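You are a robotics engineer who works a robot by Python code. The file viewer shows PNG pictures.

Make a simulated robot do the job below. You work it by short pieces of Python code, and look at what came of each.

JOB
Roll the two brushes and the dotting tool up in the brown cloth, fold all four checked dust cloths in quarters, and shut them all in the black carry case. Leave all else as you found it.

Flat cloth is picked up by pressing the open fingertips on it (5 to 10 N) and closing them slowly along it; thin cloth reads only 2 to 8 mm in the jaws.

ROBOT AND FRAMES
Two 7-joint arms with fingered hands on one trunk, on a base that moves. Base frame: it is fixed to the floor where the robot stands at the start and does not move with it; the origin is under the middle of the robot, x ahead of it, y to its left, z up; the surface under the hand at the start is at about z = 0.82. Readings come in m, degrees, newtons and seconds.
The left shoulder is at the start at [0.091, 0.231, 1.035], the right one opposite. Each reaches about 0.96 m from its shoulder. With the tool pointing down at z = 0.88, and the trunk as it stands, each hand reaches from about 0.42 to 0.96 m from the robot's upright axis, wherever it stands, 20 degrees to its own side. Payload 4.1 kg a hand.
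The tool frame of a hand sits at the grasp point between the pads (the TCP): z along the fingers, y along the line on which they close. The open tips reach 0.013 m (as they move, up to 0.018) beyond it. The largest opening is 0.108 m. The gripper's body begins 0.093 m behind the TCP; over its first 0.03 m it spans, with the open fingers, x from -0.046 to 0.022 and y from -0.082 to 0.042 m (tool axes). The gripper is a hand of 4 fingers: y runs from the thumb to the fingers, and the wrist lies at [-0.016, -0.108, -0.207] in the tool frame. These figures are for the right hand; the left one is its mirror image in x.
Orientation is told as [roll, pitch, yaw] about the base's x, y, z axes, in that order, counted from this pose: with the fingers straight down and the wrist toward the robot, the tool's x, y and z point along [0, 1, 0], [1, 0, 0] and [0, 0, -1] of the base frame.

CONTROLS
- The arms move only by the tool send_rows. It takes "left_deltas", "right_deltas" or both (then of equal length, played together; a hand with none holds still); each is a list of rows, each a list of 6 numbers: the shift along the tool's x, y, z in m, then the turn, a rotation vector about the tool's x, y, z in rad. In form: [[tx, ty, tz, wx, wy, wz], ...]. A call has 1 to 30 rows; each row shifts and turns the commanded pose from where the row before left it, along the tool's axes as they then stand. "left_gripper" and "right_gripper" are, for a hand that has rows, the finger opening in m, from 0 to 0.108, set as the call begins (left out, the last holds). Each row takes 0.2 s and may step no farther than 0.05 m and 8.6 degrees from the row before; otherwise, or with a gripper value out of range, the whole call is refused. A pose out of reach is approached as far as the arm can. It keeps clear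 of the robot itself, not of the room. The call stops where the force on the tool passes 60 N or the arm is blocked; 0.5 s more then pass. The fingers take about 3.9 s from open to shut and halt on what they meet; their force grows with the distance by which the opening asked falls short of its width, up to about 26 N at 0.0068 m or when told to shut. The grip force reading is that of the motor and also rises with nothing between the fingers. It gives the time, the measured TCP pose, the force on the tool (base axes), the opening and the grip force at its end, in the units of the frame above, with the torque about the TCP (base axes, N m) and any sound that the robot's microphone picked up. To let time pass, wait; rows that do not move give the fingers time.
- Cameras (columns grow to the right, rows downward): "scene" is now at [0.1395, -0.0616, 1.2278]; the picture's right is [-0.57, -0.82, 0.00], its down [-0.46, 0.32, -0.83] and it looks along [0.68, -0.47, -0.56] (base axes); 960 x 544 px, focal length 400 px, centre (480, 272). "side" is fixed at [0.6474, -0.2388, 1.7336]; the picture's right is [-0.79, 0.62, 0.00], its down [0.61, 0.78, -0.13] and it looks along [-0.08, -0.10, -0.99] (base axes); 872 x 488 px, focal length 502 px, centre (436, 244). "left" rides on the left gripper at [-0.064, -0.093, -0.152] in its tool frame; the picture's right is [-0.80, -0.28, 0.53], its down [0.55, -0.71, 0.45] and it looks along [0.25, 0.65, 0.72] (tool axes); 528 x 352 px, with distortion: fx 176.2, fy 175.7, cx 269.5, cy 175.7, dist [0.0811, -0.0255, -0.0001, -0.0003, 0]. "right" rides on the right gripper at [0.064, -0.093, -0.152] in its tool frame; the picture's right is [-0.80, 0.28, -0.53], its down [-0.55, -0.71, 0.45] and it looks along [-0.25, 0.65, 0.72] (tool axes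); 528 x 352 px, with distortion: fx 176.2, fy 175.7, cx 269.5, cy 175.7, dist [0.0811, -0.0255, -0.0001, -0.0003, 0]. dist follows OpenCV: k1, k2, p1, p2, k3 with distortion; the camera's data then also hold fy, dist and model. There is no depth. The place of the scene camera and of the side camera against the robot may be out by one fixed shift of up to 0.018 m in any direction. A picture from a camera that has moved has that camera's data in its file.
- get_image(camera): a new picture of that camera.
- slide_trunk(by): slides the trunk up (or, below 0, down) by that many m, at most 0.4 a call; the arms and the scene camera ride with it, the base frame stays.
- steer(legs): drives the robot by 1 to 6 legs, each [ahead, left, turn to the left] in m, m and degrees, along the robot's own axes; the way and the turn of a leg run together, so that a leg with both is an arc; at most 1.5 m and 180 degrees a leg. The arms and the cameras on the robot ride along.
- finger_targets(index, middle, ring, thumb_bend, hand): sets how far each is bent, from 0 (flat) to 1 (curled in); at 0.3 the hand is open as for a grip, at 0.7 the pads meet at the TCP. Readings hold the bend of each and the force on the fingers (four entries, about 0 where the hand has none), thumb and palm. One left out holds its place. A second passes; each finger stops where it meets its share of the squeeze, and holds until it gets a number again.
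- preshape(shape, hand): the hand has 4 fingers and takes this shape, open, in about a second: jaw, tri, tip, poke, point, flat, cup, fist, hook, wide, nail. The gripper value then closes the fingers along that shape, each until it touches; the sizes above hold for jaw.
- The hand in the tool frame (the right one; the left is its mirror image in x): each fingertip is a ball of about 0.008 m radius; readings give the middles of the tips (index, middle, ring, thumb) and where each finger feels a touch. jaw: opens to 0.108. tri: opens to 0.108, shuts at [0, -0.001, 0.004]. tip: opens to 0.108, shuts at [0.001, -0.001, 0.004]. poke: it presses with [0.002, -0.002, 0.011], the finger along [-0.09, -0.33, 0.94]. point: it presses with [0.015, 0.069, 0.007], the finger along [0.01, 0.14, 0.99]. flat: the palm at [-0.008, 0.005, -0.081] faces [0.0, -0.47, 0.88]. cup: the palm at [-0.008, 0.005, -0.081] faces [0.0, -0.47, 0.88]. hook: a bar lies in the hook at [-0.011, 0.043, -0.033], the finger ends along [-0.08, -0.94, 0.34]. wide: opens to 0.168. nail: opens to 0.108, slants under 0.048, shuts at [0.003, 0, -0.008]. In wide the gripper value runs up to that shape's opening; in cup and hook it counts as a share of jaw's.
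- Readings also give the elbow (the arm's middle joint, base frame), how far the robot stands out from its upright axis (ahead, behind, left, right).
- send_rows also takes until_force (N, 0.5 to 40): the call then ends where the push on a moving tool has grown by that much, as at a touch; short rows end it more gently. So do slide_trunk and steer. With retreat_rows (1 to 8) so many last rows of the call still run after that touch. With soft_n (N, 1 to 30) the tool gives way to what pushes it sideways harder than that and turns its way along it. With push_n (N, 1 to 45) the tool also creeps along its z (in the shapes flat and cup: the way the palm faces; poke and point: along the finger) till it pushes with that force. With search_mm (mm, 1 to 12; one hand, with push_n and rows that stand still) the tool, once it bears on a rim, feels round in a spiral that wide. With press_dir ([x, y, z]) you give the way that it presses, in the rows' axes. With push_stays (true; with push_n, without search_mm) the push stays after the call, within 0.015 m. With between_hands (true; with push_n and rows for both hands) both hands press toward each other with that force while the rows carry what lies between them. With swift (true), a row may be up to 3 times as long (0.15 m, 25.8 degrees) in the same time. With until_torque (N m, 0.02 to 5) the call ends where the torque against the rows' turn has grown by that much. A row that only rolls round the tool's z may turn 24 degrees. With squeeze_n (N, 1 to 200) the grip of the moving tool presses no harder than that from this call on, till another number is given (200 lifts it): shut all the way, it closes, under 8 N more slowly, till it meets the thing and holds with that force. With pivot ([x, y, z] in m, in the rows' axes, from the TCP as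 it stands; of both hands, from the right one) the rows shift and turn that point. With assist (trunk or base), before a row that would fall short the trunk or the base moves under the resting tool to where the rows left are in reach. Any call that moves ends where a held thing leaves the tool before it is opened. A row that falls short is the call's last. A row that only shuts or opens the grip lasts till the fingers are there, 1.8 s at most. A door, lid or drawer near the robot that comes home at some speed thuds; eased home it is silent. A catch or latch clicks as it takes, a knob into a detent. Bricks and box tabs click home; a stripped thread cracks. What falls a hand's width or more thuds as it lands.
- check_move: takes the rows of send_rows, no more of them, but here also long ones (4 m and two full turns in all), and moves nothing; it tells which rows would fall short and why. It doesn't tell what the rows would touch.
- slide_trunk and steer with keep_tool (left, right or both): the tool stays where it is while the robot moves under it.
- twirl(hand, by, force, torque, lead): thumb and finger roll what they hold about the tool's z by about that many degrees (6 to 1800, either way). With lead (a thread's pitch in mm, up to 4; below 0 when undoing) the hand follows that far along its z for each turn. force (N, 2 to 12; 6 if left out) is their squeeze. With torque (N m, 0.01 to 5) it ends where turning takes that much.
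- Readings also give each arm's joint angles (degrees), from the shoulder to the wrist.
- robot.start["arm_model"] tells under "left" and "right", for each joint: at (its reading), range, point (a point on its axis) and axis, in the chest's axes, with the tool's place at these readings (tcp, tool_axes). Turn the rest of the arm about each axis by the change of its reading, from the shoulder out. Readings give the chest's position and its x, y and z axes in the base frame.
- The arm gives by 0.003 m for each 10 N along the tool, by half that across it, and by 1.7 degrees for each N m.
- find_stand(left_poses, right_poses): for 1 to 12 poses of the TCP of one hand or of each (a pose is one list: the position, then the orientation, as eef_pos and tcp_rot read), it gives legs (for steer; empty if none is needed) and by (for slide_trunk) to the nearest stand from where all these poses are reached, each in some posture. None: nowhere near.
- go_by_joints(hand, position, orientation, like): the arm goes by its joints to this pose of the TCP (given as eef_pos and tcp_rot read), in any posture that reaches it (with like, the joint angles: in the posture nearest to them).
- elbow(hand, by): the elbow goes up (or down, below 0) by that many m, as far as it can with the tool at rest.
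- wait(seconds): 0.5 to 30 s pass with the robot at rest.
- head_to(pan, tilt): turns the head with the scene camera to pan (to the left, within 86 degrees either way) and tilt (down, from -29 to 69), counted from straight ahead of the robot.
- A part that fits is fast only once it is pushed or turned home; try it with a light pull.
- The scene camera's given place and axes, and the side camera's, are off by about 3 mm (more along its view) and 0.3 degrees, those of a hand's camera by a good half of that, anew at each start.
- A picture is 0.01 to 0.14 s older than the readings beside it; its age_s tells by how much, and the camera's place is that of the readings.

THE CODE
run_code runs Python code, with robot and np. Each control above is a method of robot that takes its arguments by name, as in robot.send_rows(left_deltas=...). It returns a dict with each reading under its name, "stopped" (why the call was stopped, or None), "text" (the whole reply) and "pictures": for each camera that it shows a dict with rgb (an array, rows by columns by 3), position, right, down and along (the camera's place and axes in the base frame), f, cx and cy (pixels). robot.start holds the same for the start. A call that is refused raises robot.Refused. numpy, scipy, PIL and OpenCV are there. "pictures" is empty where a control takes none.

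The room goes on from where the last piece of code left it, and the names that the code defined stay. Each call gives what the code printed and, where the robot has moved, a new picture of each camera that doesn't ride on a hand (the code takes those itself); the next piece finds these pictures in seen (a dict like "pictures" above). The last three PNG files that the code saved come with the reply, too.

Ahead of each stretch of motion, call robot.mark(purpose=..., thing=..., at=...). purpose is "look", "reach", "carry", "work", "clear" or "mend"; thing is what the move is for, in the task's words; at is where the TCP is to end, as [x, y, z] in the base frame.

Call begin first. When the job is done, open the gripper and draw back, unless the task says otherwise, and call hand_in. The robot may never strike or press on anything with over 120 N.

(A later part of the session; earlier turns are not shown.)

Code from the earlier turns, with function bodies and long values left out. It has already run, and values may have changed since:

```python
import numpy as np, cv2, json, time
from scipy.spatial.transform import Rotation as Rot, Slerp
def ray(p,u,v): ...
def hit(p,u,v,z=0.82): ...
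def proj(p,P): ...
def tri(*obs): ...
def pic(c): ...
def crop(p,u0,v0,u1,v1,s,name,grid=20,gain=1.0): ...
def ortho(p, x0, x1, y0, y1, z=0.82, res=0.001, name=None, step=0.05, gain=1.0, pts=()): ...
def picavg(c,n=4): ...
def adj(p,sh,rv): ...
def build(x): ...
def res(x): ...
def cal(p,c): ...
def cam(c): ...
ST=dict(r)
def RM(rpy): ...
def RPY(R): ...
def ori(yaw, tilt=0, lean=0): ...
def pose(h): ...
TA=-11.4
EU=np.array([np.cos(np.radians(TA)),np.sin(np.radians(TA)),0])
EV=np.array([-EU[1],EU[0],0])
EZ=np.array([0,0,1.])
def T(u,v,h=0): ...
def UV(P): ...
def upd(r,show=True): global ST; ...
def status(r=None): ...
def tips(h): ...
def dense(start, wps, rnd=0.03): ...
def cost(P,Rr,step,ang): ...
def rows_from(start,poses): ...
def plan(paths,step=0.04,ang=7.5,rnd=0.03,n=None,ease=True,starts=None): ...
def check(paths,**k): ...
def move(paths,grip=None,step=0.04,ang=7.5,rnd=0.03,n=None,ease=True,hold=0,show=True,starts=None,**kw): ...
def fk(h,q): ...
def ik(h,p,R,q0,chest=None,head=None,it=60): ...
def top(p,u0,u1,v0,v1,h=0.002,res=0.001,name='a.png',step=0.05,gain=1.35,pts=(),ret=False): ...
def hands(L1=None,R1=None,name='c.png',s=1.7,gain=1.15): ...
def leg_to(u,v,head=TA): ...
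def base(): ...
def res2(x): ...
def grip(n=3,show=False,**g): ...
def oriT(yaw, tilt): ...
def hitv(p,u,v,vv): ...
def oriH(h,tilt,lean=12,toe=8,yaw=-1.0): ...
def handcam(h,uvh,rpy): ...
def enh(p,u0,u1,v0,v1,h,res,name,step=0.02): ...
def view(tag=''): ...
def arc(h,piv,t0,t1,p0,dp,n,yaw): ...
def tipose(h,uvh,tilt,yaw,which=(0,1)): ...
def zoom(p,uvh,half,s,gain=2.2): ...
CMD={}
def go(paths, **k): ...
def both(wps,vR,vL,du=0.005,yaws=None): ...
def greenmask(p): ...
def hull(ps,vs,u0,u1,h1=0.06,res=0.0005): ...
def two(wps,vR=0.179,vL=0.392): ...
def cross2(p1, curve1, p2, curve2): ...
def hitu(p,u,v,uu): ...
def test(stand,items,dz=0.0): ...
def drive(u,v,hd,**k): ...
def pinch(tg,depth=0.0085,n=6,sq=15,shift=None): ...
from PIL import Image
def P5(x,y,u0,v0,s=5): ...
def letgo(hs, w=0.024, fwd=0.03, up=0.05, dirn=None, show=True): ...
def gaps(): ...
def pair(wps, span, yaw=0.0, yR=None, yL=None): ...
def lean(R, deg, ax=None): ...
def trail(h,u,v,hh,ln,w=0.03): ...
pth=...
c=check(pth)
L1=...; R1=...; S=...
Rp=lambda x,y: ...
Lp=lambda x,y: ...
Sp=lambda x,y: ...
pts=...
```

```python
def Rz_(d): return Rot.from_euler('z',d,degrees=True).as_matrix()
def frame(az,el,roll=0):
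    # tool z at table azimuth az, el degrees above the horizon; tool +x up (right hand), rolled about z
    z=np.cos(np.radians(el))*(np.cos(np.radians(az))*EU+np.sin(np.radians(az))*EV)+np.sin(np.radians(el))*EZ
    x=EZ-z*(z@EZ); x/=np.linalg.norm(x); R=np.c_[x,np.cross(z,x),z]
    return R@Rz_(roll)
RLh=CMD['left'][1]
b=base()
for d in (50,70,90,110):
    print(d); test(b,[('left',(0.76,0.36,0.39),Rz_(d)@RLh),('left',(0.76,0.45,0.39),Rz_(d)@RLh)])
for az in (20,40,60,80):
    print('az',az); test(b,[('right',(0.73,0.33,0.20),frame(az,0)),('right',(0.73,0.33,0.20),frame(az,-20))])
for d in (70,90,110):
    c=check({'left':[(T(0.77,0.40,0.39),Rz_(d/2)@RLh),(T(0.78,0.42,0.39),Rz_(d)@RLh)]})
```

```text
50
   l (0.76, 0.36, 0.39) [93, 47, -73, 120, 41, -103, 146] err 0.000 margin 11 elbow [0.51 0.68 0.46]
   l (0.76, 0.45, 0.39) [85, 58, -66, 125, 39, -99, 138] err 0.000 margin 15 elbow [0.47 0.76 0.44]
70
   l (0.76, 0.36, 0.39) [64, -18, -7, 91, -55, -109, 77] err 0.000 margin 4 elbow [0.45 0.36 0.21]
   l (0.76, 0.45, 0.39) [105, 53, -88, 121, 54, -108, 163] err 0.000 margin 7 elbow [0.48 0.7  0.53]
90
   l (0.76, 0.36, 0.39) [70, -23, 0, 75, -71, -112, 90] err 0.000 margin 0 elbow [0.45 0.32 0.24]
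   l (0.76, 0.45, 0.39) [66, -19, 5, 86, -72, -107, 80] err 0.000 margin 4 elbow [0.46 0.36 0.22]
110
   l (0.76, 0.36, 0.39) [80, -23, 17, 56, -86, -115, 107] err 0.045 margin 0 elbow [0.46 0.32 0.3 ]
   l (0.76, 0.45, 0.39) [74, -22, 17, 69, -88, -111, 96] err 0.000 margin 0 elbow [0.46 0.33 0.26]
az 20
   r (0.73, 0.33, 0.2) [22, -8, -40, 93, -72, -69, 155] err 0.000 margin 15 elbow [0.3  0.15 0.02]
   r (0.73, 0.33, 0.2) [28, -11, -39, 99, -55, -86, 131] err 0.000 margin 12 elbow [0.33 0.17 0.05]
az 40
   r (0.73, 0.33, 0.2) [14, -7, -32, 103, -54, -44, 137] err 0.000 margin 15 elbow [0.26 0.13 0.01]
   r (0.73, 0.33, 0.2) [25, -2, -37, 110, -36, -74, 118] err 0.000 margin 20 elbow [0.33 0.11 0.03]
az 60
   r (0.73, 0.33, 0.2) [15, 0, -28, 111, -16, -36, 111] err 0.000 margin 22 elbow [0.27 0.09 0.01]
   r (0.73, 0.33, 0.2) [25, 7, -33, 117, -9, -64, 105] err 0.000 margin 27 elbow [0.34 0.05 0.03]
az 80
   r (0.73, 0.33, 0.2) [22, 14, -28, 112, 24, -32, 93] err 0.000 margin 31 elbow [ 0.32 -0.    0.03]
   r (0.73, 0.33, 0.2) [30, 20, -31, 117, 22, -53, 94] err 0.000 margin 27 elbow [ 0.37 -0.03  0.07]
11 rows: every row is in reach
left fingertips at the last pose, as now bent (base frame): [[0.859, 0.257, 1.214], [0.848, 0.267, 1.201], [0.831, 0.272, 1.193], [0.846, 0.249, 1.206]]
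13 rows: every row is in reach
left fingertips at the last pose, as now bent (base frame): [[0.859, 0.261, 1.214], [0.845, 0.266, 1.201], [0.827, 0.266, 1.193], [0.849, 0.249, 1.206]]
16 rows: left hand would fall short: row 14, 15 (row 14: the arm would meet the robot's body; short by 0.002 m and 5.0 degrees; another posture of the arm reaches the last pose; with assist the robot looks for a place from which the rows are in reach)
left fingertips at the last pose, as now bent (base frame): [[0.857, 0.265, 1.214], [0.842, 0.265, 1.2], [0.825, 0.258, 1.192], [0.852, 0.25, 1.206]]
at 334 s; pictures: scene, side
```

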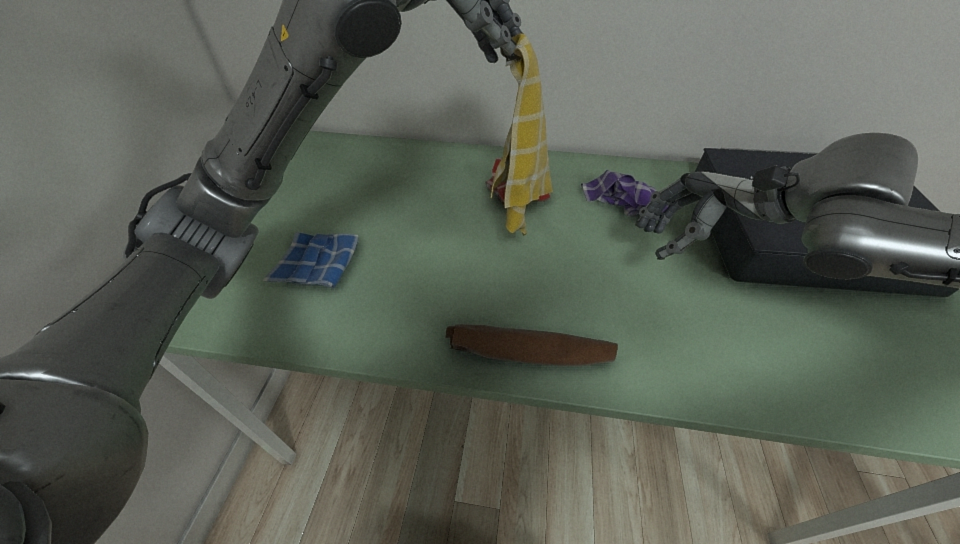

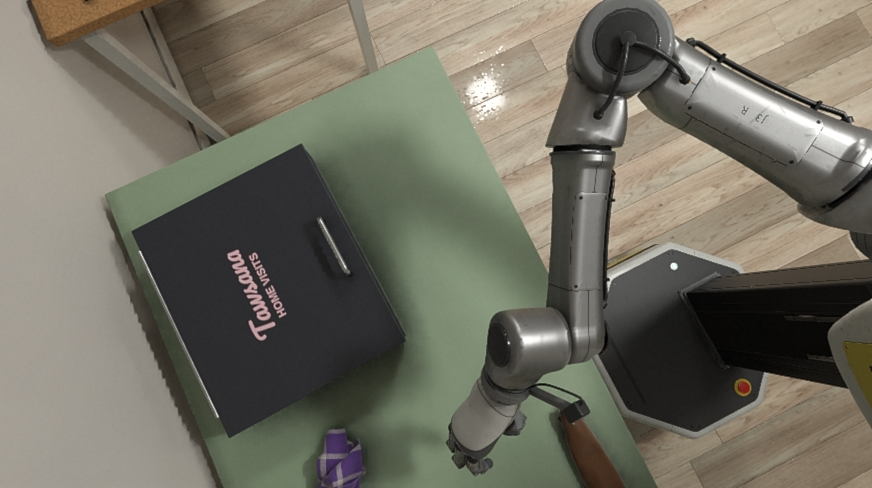

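```python
Rg=frame(42,-5)
pth={'left':[(T(0.775,0.385,0.395),Rz_(40)@RLh),(T(0.80,0.40,0.40),Rz_(80)@RLh)],
     'right':[(T(0.69,0.19,0.195),frame(65,-30)),(T(0.725,0.278,0.222),Rg)]}
c=check({'left':pth['left']+pth['left'][-1:],'right':pth['right']+[(T(0.815,0.36,0.215),Rg)]})
if 'every row' in c['text']:
    robot.mark(purpose='reach',thing='yellow checked dust cloth',at=T(0.81,0.355,0.215).tolist())
    go({h:p[:1] for h,p in pth.items()},step=0.03,ang=5,grip={'right':0.036},show=False)
    print(UV(ST['left_elbow']).round(3),UV(ST['right_elbow']).round(3))
    e=UV(ST['right_elbow'])
    if e[2]>0.12 or e[0]<0.36:
        go({h:p[1:] for h,p in pth.items()},step=0.03,ang=5)
    print(UV(ST['left_elbow']).round(3),UV(ST['right_elbow']).round(3))
    L1,R1=hands()
    S=cam('scene')
```

```text
16 rows: every row is in reach
left fingertips at the last pose, as now bent (base frame): [[0.875, 0.235, 1.224], [0.862, 0.243, 1.211], [0.844, 0.245, 1.203], [0.863, 0.225, 1.216]]
right fingertips at the last pose, as now bent (base frame): [[0.89, 0.168, 1.045], [0.889, 0.167, 1.027], [0.884, 0.163, 1.01], [0.857, 0.219, 1.034]]
[0.515 0.632 0.272] [ 0.349 -0.22   0.2  ]
t 340.4 stopped: None
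  l uvh [0.7958 0.3961 0.4014] rpy [-40.2, -12.2, 68.9] F [0.4, 2.7, 3.2] w 0.0 g 15.0 ff [0.2, 0.0, 0.0, 0.0, 0.0, 0.0]
  r uvh [0.7246 0.2779 0.2214] rpy [84.9, 0.0, -59.4] F [-0.5, 0.3, -3.5] w 0.0366 g 0.1 ff [0.0, 0.0, 0.0, 0.0, 0.0, 0.0]
  > left joints allow a turn about the tool's z of: [360.0, 0.0]
  > right joints allow a turn about the tool's z of: [90.0, -310.0]
[0.511 0.61  0.528] [ 0.355 -0.034  0.056]
at 341 s; pictures: scene, side, c.png
```

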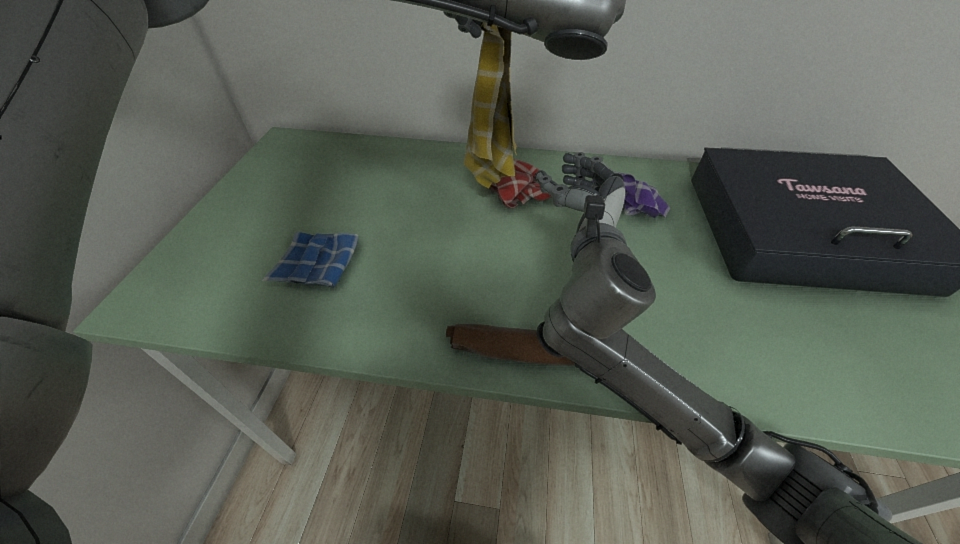

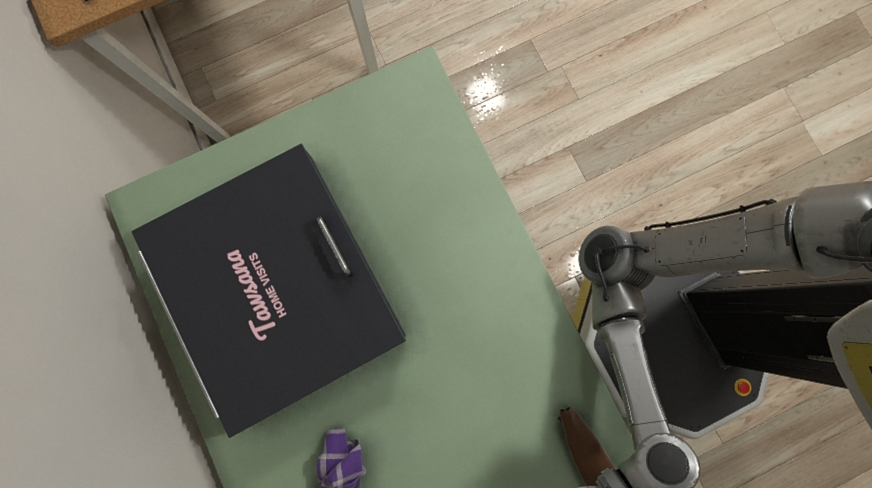

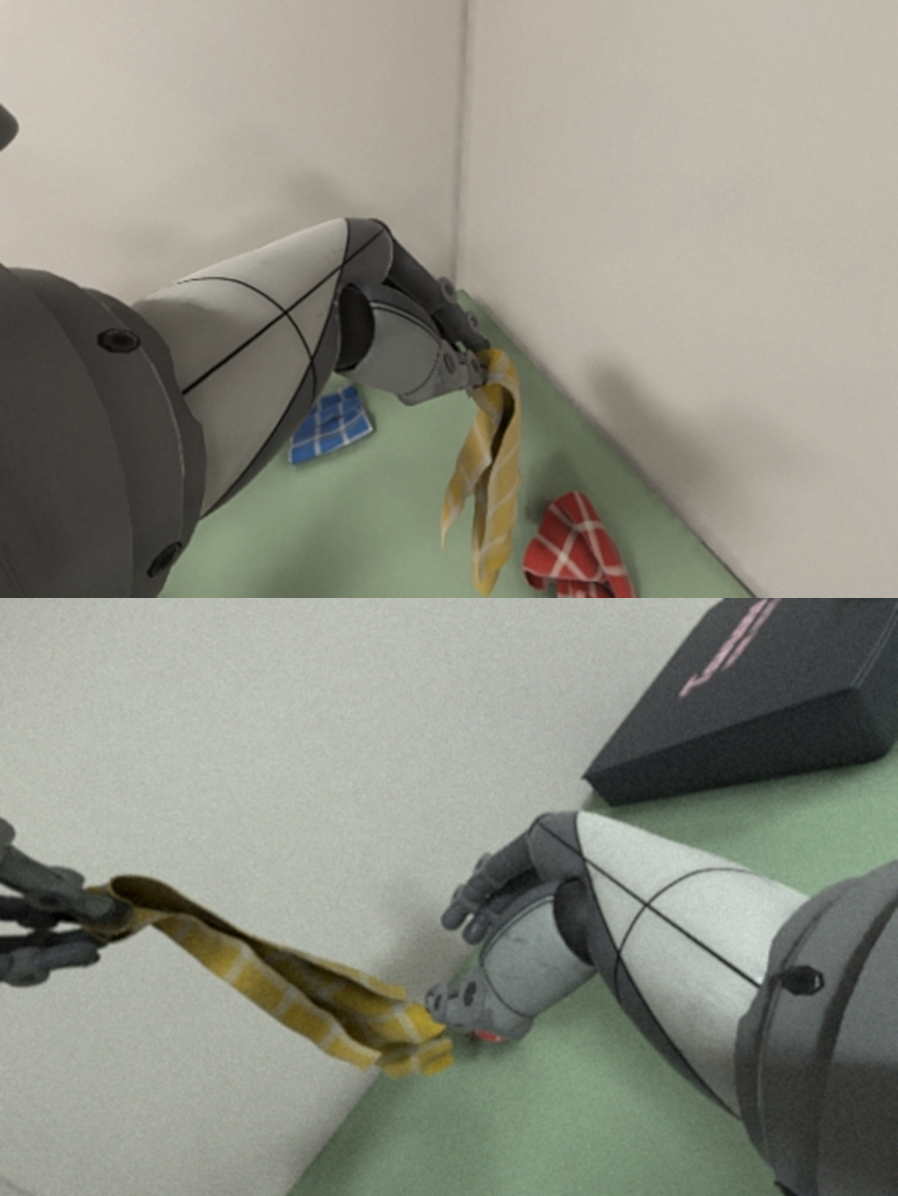

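```python
S=cam('scene'); L1=cam('left'); R1=cam('right')
crop(R1,130,175,290,295,6,'a.png',10,1.7)
crop(L1,240,190,340,352,5,'c.png',20,1.4)
crop(S,450,90,560,210,7,'b.png',10,2.2)
print(ST['left_joint angles'],ST['right_joint angles'])
```

```text
[106.4, 39.2, -86.0, 103.6, 57.9, -116.0, 165.4] [28.7, 20.6, -47.9, 116.0, -36.2, -67.8, 149.0]
at 341 s; pictures: a.png, c.png, b.png
```

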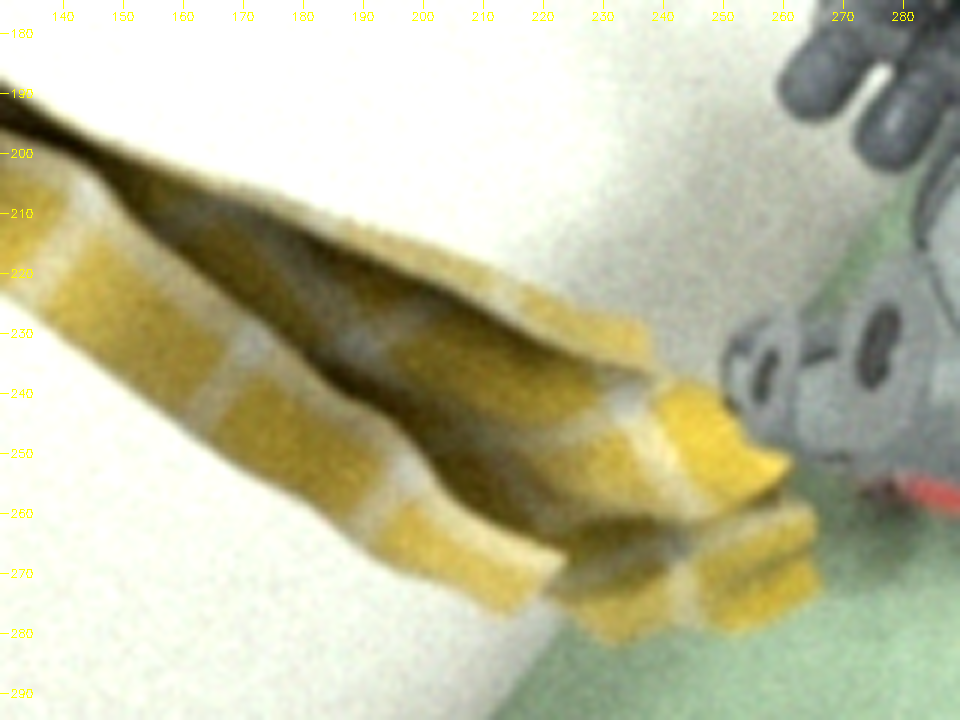

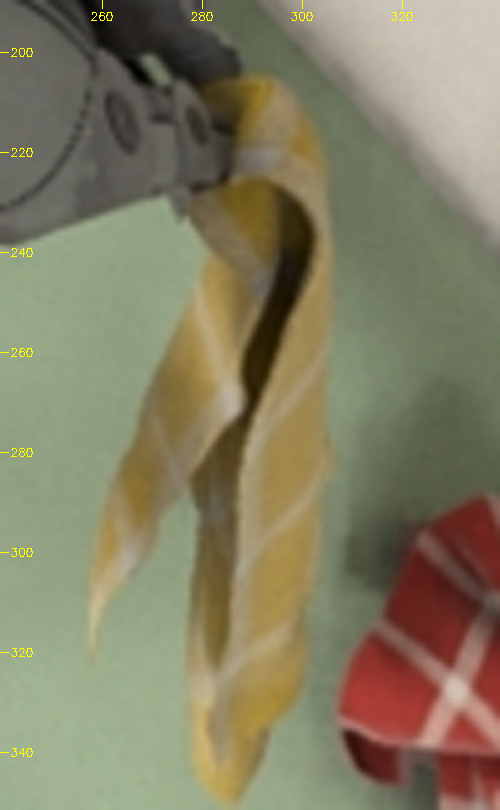

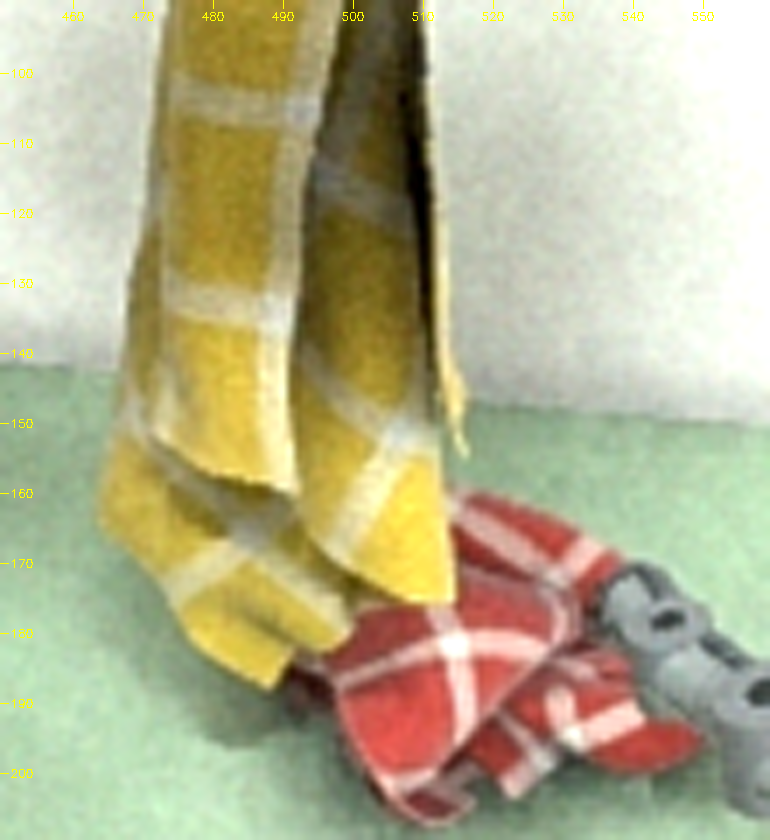

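```python
Rp=lambda x,y:(R1,*P5(x,y,130,175,6)); Lp=lambda x,y:(L1,*P5(x,y,240,190)); Sp=lambda x,y:(S,*P5(x,y,450,90,7))
pts={'D':(Rp(566,557),Sp(298,494),Lp(93,665)),
'r5c0':(Rp(403,468),Sp(275,313),Lp(128,556)),
'r4c0':(Rp(249,350),Sp(302,112),Lp(183,484)),
'r5c1':(Rp(362,530),Sp(165,295)),
'r6c1':(Rp(505,612),Sp(175,450)),
'B':(Rp(652,358),Sp(466,457),Lp(222,768)),
'x':(Rp(630,400),Sp(400,440)),
'mid':(Rp(792,465),Sp(455,603),Lp(230,803)),
'y':(Rp(685,510),Sp(333,555)),
'z':(Rp(360,345),Sp(330,185)),
}
for k,p in pts.items():
    X,e=tri(*p); print(k,UV(X).round(4),np.round(np.array(e)*1000,1))
```

```text
D [0.7731 0.3785 0.1972] [0.8 0.9 0.4]
r5c0 [0.7873 0.3859 0.2347] [1.3 1.3 0.3]
r4c0 [0.799  0.3823 0.2753] [1.3 1.1 2.1]
r5c1 [0.8062 0.4141 0.2273] [2. 2.]
r6c1 [0.8001 0.412  0.1891] [0.6 0.6]
B [0.7956 0.3413 0.1987] [2.5 2.8 0.4]
x [0.8081 0.3578 0.1926] [1.6 1.6]
mid [0.8029 0.3438 0.1494] [3.9 1.7 2.4]
y [0.8022 0.3724 0.1636] [2.4 2.4]
z [0.8072 0.3767 0.2556] [1.2 1.2]
at 341 s; pictures: none, as the robot has not moved
```

```python
Rg=frame(48,-12)
Pg=T(0.793,0.399,0.215)-Rg[:,1]*0.008
go({'right':[(Pg-Rg[:,2]*0.05,Rg)]},step=0.022,grip={'right':0.03})
e=UV(ST['right_elbow']); print(e.round(3))
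if np.hypot(0.455-e[0]-0.02,e[2])>0.10:
    go({'right':[(Pg,Rg)]},step=0.012)
print(UV(ST['right_elbow']).round(3)); print(tips('right').round(3))
S=cam('scene'); L1=cam('left'); R1=cam('right')
crop(R1,160,130,320,290,5,'a.png',10,1.7)
crop(L1,200,190,380,352,5,'c.png',20,1.4)
crop(S,450,90,580,210,7,'b.png',10,2.2)
```

```text
t 343.3 stopped: None
  l uvh [0.7961 0.3971 0.4013] rpy [-40.2, -12.2, 68.9] F [-0.2, 2.1, 2.3] w 0.0 g 15.2 ff [0.0, 0.0, 0.0, 0.1, 0.0, 0.0]
  r uvh [0.7543 0.3674 0.225 ] rpy [78.2, -0.1, -53.3] F [-0.3, 1.1, -3.7] w 0.0291 g 0.1 ff [0.1, 0.1, 0.0, 0.0, 0.0, 0.0]
  > right joints allow a turn about the tool's z of: [80.0, -240.0]
[0.408 0.024 0.086]
[0.408 0.024 0.086]
[[0.774 0.357 0.232]
 [0.773 0.354 0.214]
 [0.768 0.347 0.199]
 [0.739 0.385 0.223]]
at 343 s; pictures: scene, side, a.png, c.png, b.png
```

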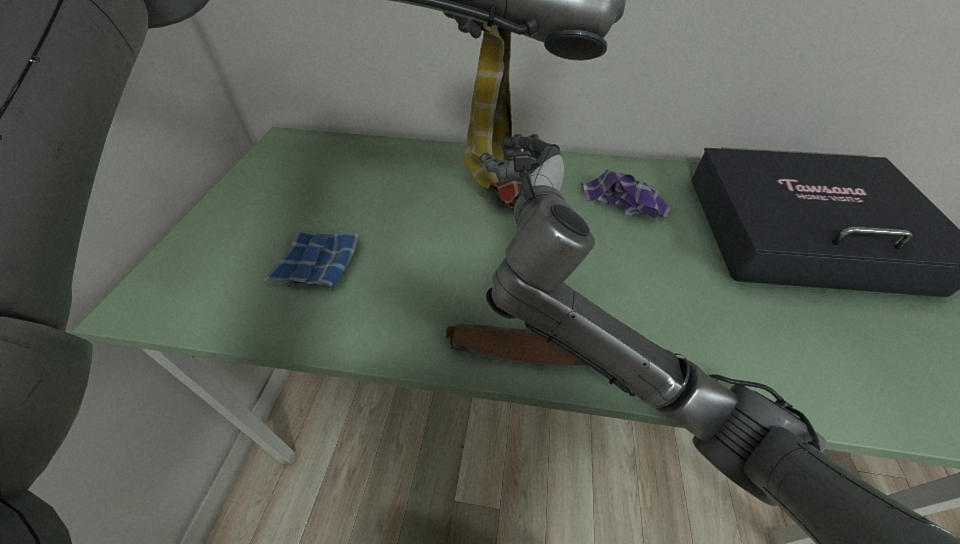

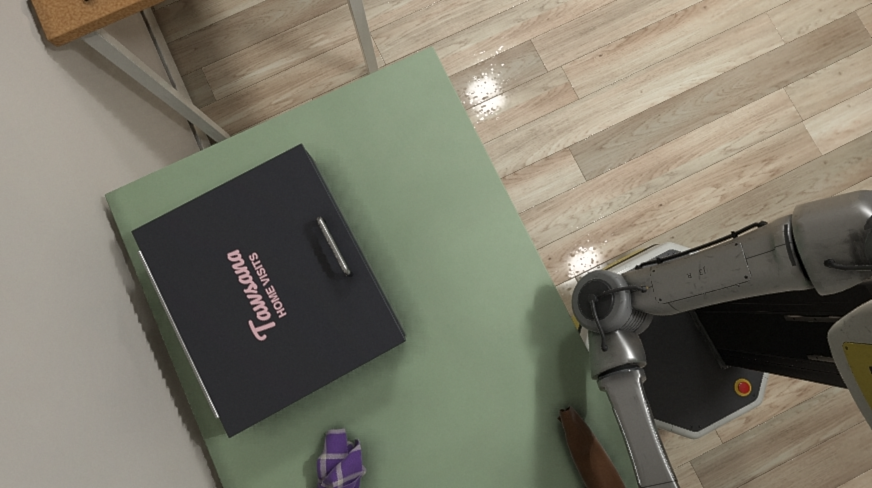

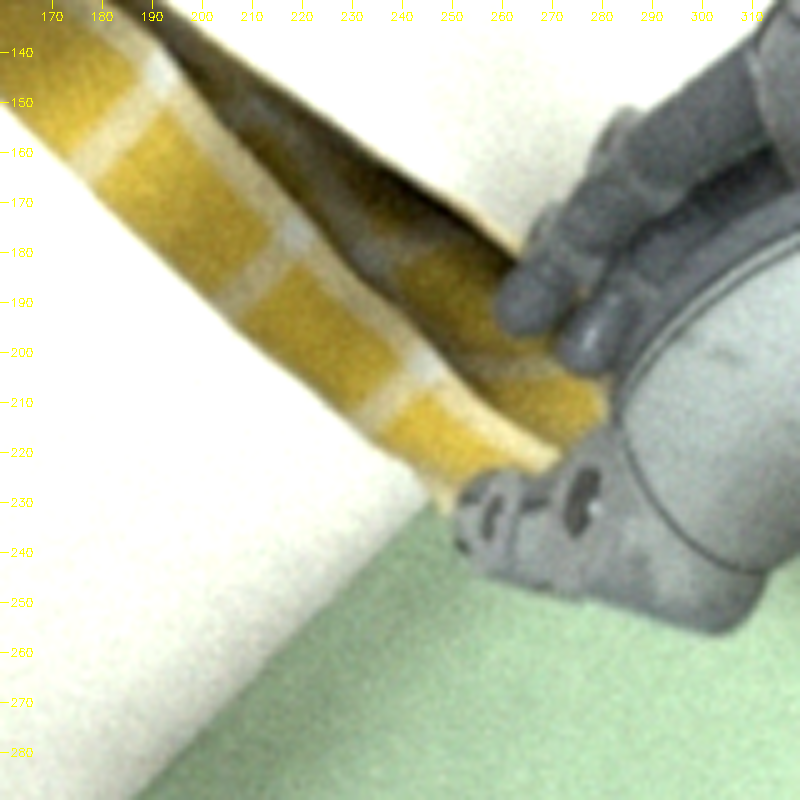

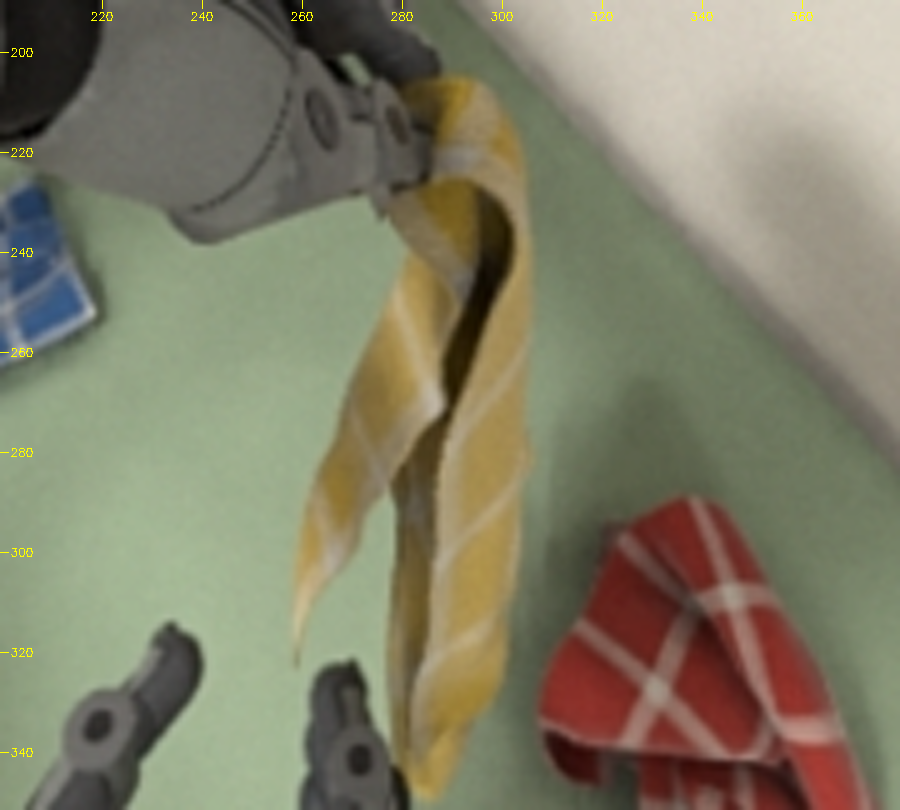

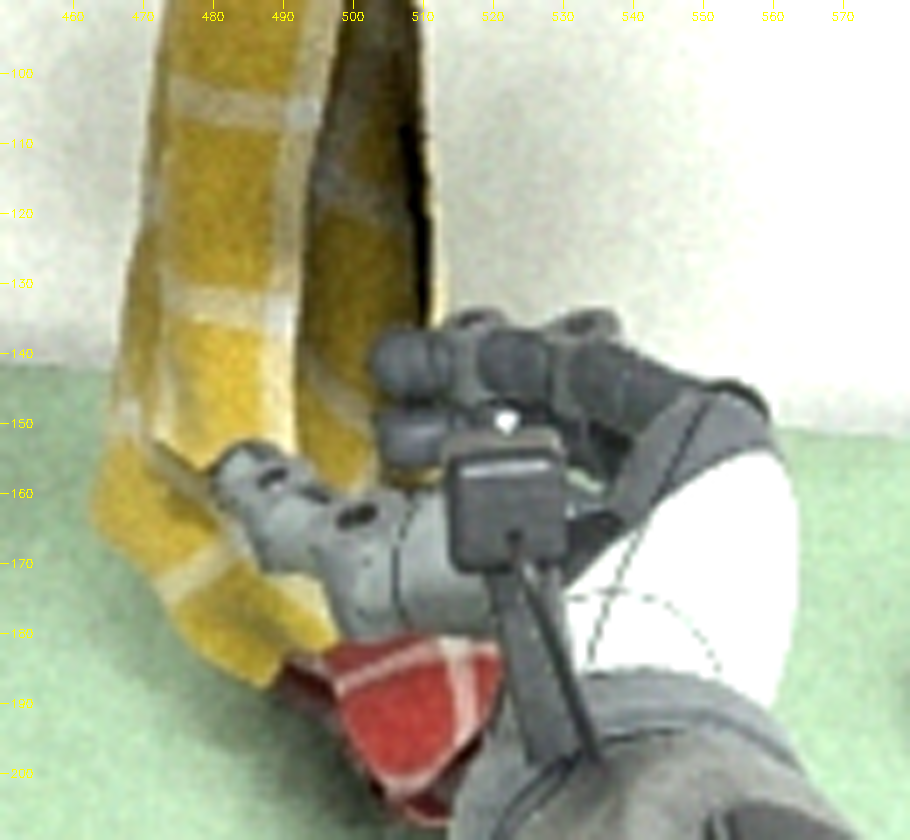

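```python
r=upd(robot.elbow(hand='right',by=0.08)); print(UV(ST['right_elbow']).round(3))
e=UV(ST['right_elbow'])
if e[2]>0.12:
    go({'right':[(Pg,Rg)]},step=0.012,show=False)
    L0=cam('left')
    go({'right':[(Pg+Rg[:,1]*0.004,Rg)]},n=6,ease=False,grip={'right':0},squeeze_n=15)
    print(UV(ST['right_elbow']).round(3)); gaps()
    S=cam('scene'); L1=cam('left'); R1=cam('right')
    crop(R1,160,130,320,290,5,'a.png',10,1.7)
    Image.fromarray(np.clip(np.hstack([cv2.resize(q['rgb'][190:352,200:330],None,fx=5,fy=5,interpolation=cv2.INTER_CUBIC) for q in (L0,L1)])*1.4,0,255).astype(np.uint8)).save('c.png')
    crop(S,450,90,580,210,7,'b.png',10,2.2)
```

```text
t 344.4 stopped: None
  l uvh [0.796  0.397  0.4013] rpy [-40.2, -12.2, 68.9] F [-0.5, 2.6, 2.4] w 0.0 g 15.1 ff [0.0, 0.0, 0.1, 0.0, 0.1, 0.0]
  r uvh [0.7543 0.3673 0.225 ] rpy [78.3, -0.1, -53.4] F [0.6, 1.3, -3.8] w 0.0291 g 0.1 ff [0.0, 0.0, 0.0, 0.0, 0.0, 0.0]
[ 0.463 -0.029  0.16 ]
t 350.0 stopped: None
  l uvh [0.7962 0.3973 0.4012] rpy [-40.2, -12.2, 68.9] F [-0.4, 1.8, 2.1] w 0.0 g 14.5 ff [0.0, 0.0, 0.1, 0.1, 0.0, 0.0]
  r uvh [0.7908 0.4009 0.2145] rpy [78.2, -0.1, -53.3] F [-1.3, 1.8, -3.5] w 0.0 g 14.7 ff [0.1, 0.0, 0.1, 0.0, 0.0, 0.0]
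  > right joints allow a turn about the tool's z of: [90.0, -240.0]
[0.44  0.039 0.115]
gaps {'left': (0.0147, 14.5), 'right': (0.0115, 14.7)}
at 351 s; pictures: scene, side, a.png, c.png, b.png
```

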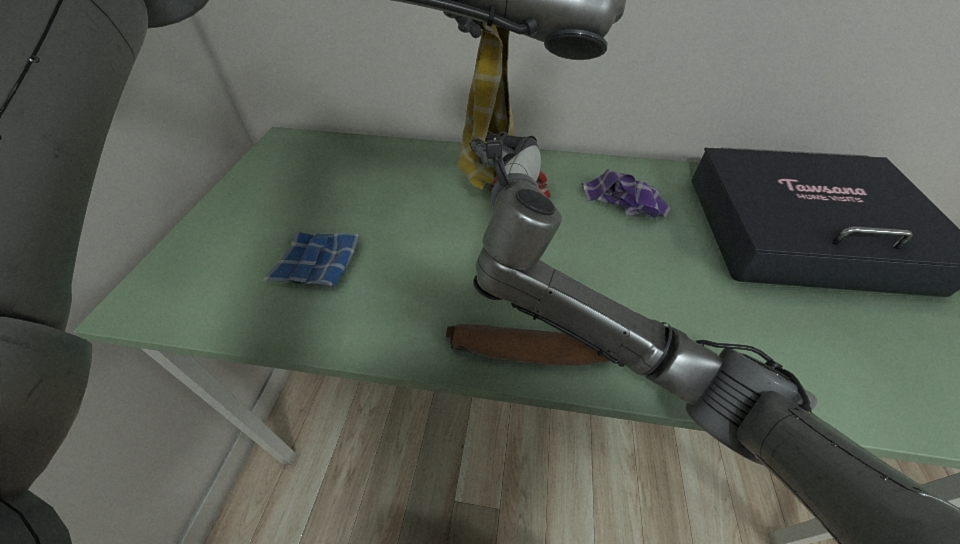

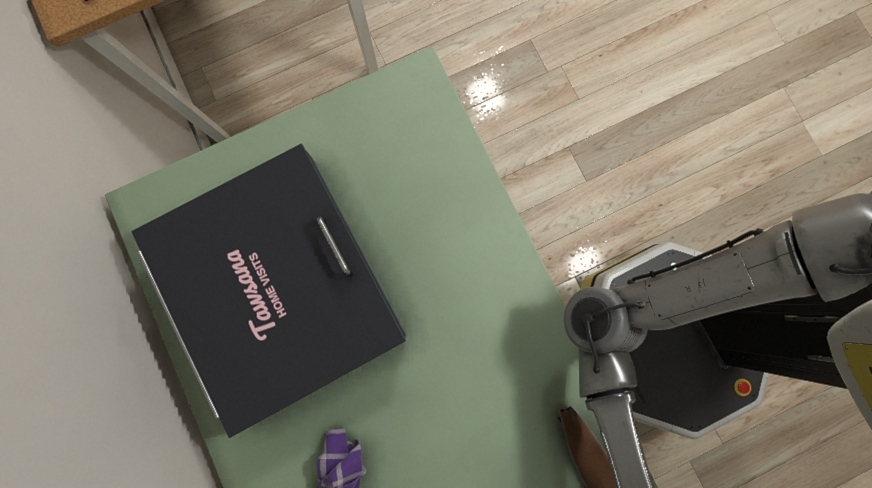

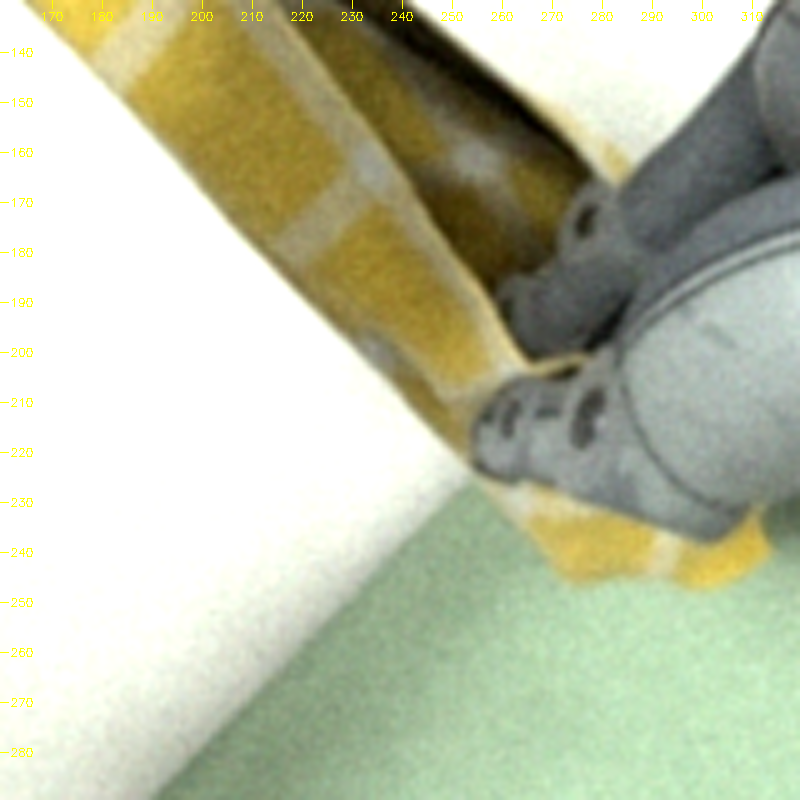

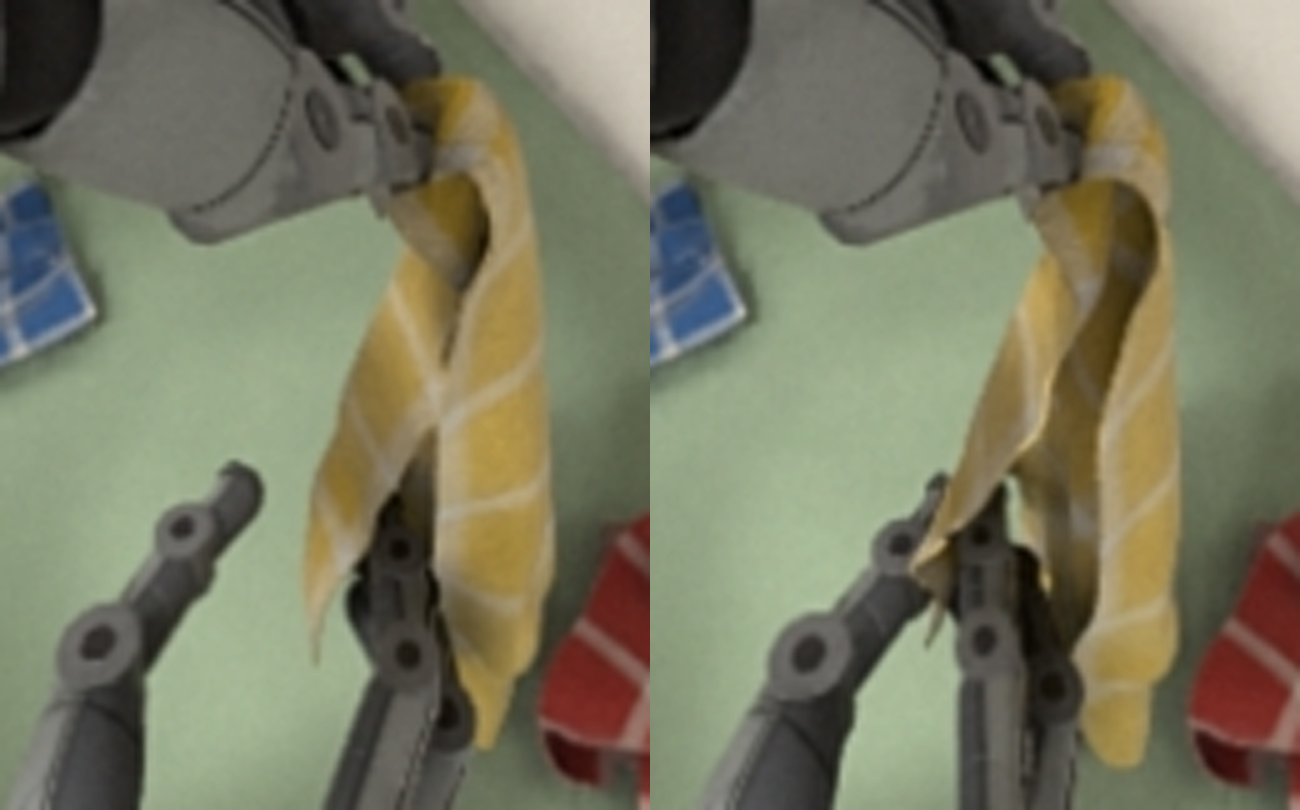

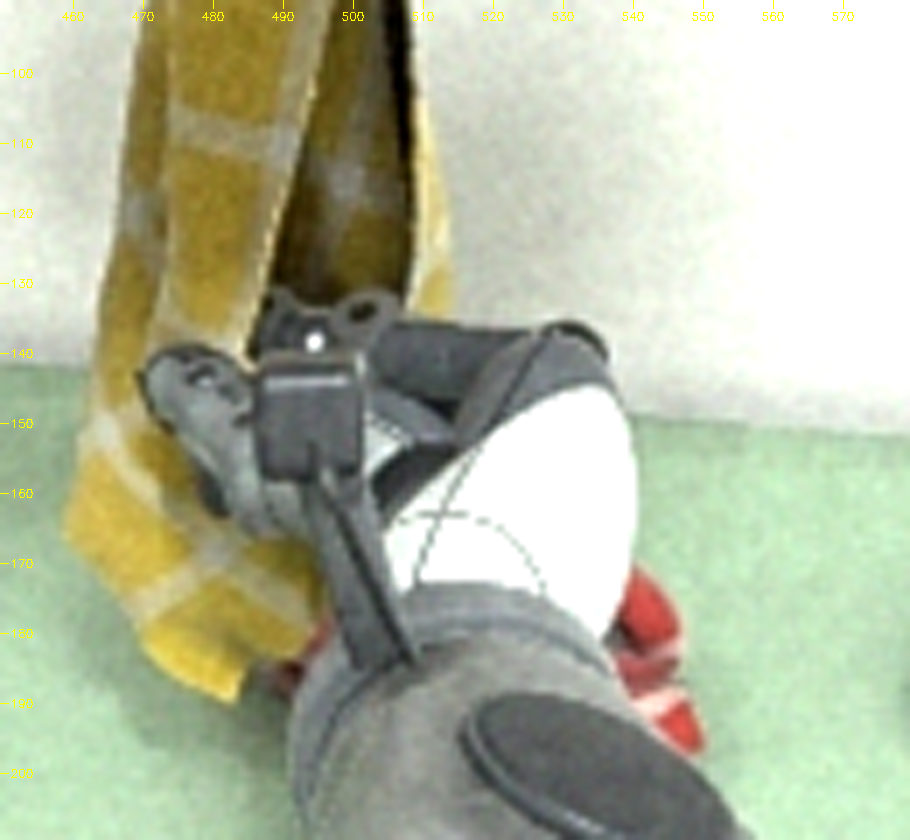

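```python
def sl(A,B,f): return Slerp([0,1],Rot.from_matrix([A,B]))(f).as_matrix()
M0=np.array([0.795,0.399,0.308]); M1=np.array([0.745,0.32,0.305])
Lo=[Rz_(45)@RLh,Rz_(10)@ori(TA,-10,-32),Rz_(-25)@ori(TA,-10,-18),ori(TA-60,-10,-5)]
Ro=[sl(Rg,ori(TA+5,0,8),f) for f in (0.15,0.42,0.72,1)]
pth={'left':[],'right':[]}
for i,(f,ph) in enumerate(((0.25,20),(0.5,45),(0.75,70),(1,90))):
    M=M0+(M1-M0)*f; d=0.0925*np.array([0,np.sin(np.radians(ph)),np.cos(np.radians(ph))])
    pth['left'].append((T(*(M+d)),Lo[i])); pth['right'].append((T(*(M-d)),Ro[i]))
c=check(pth)
if 'every row' in c['text']:
    robot.mark(purpose='work',thing='yellow checked dust cloth',at=T(*M1).tolist())
    go(pth,step=0.02,ang=7)
    print(UV(ST['left_elbow']).round(3),UV(ST['right_elbow']).round(3)); gaps()
    S=cam('scene'); L1,R1=hands()
    crop(S,400,40,680,290,4,'b.png',20,1.6)
```

```text
20 rows: every row is in reach
left fingertips at the last pose, as now bent (base frame): [[0.804, 0.248, 1.123], [0.823, 0.252, 1.12], [0.839, 0.265, 1.123], [0.808, 0.263, 1.12]]
right fingertips at the last pose, as now bent (base frame): [[0.779, 0.087, 1.123], [0.776, 0.067, 1.12], [0.771, 0.05, 1.121], [0.768, 0.079, 1.122]]
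t 359.4 stopped: None
  l uvh [0.741  0.4099 0.3064] rpy [-4.8, -10.2, -71.7] F [-0.9, -0.8, -2.4] w 0.0 g 14.9 ff [0.0, 0.1, 0.0, 0.0, 0.0, 0.0]
  r uvh [0.7444 0.2268 0.3051] rpy [7.9, -0.3, -6.5] F [-0.7, 2.1, -1.4] w 0.0 g 14.7 ff [0.1, 0.1, 0.0, 0.0, 0.0, 0.1]
  > left joints allow a turn about the tool's z of: [150.0, -200.0]
  > right joints allow a turn about the tool's z of: [150.0, -150.0]
[0.436 0.778 0.502] [ 0.494 -0.125  0.411]
gaps {'left': (0.0133, 14.9), 'right': (0.0093, 14.7)}
at 361 s; pictures: scene, side, c.png, b.png
```

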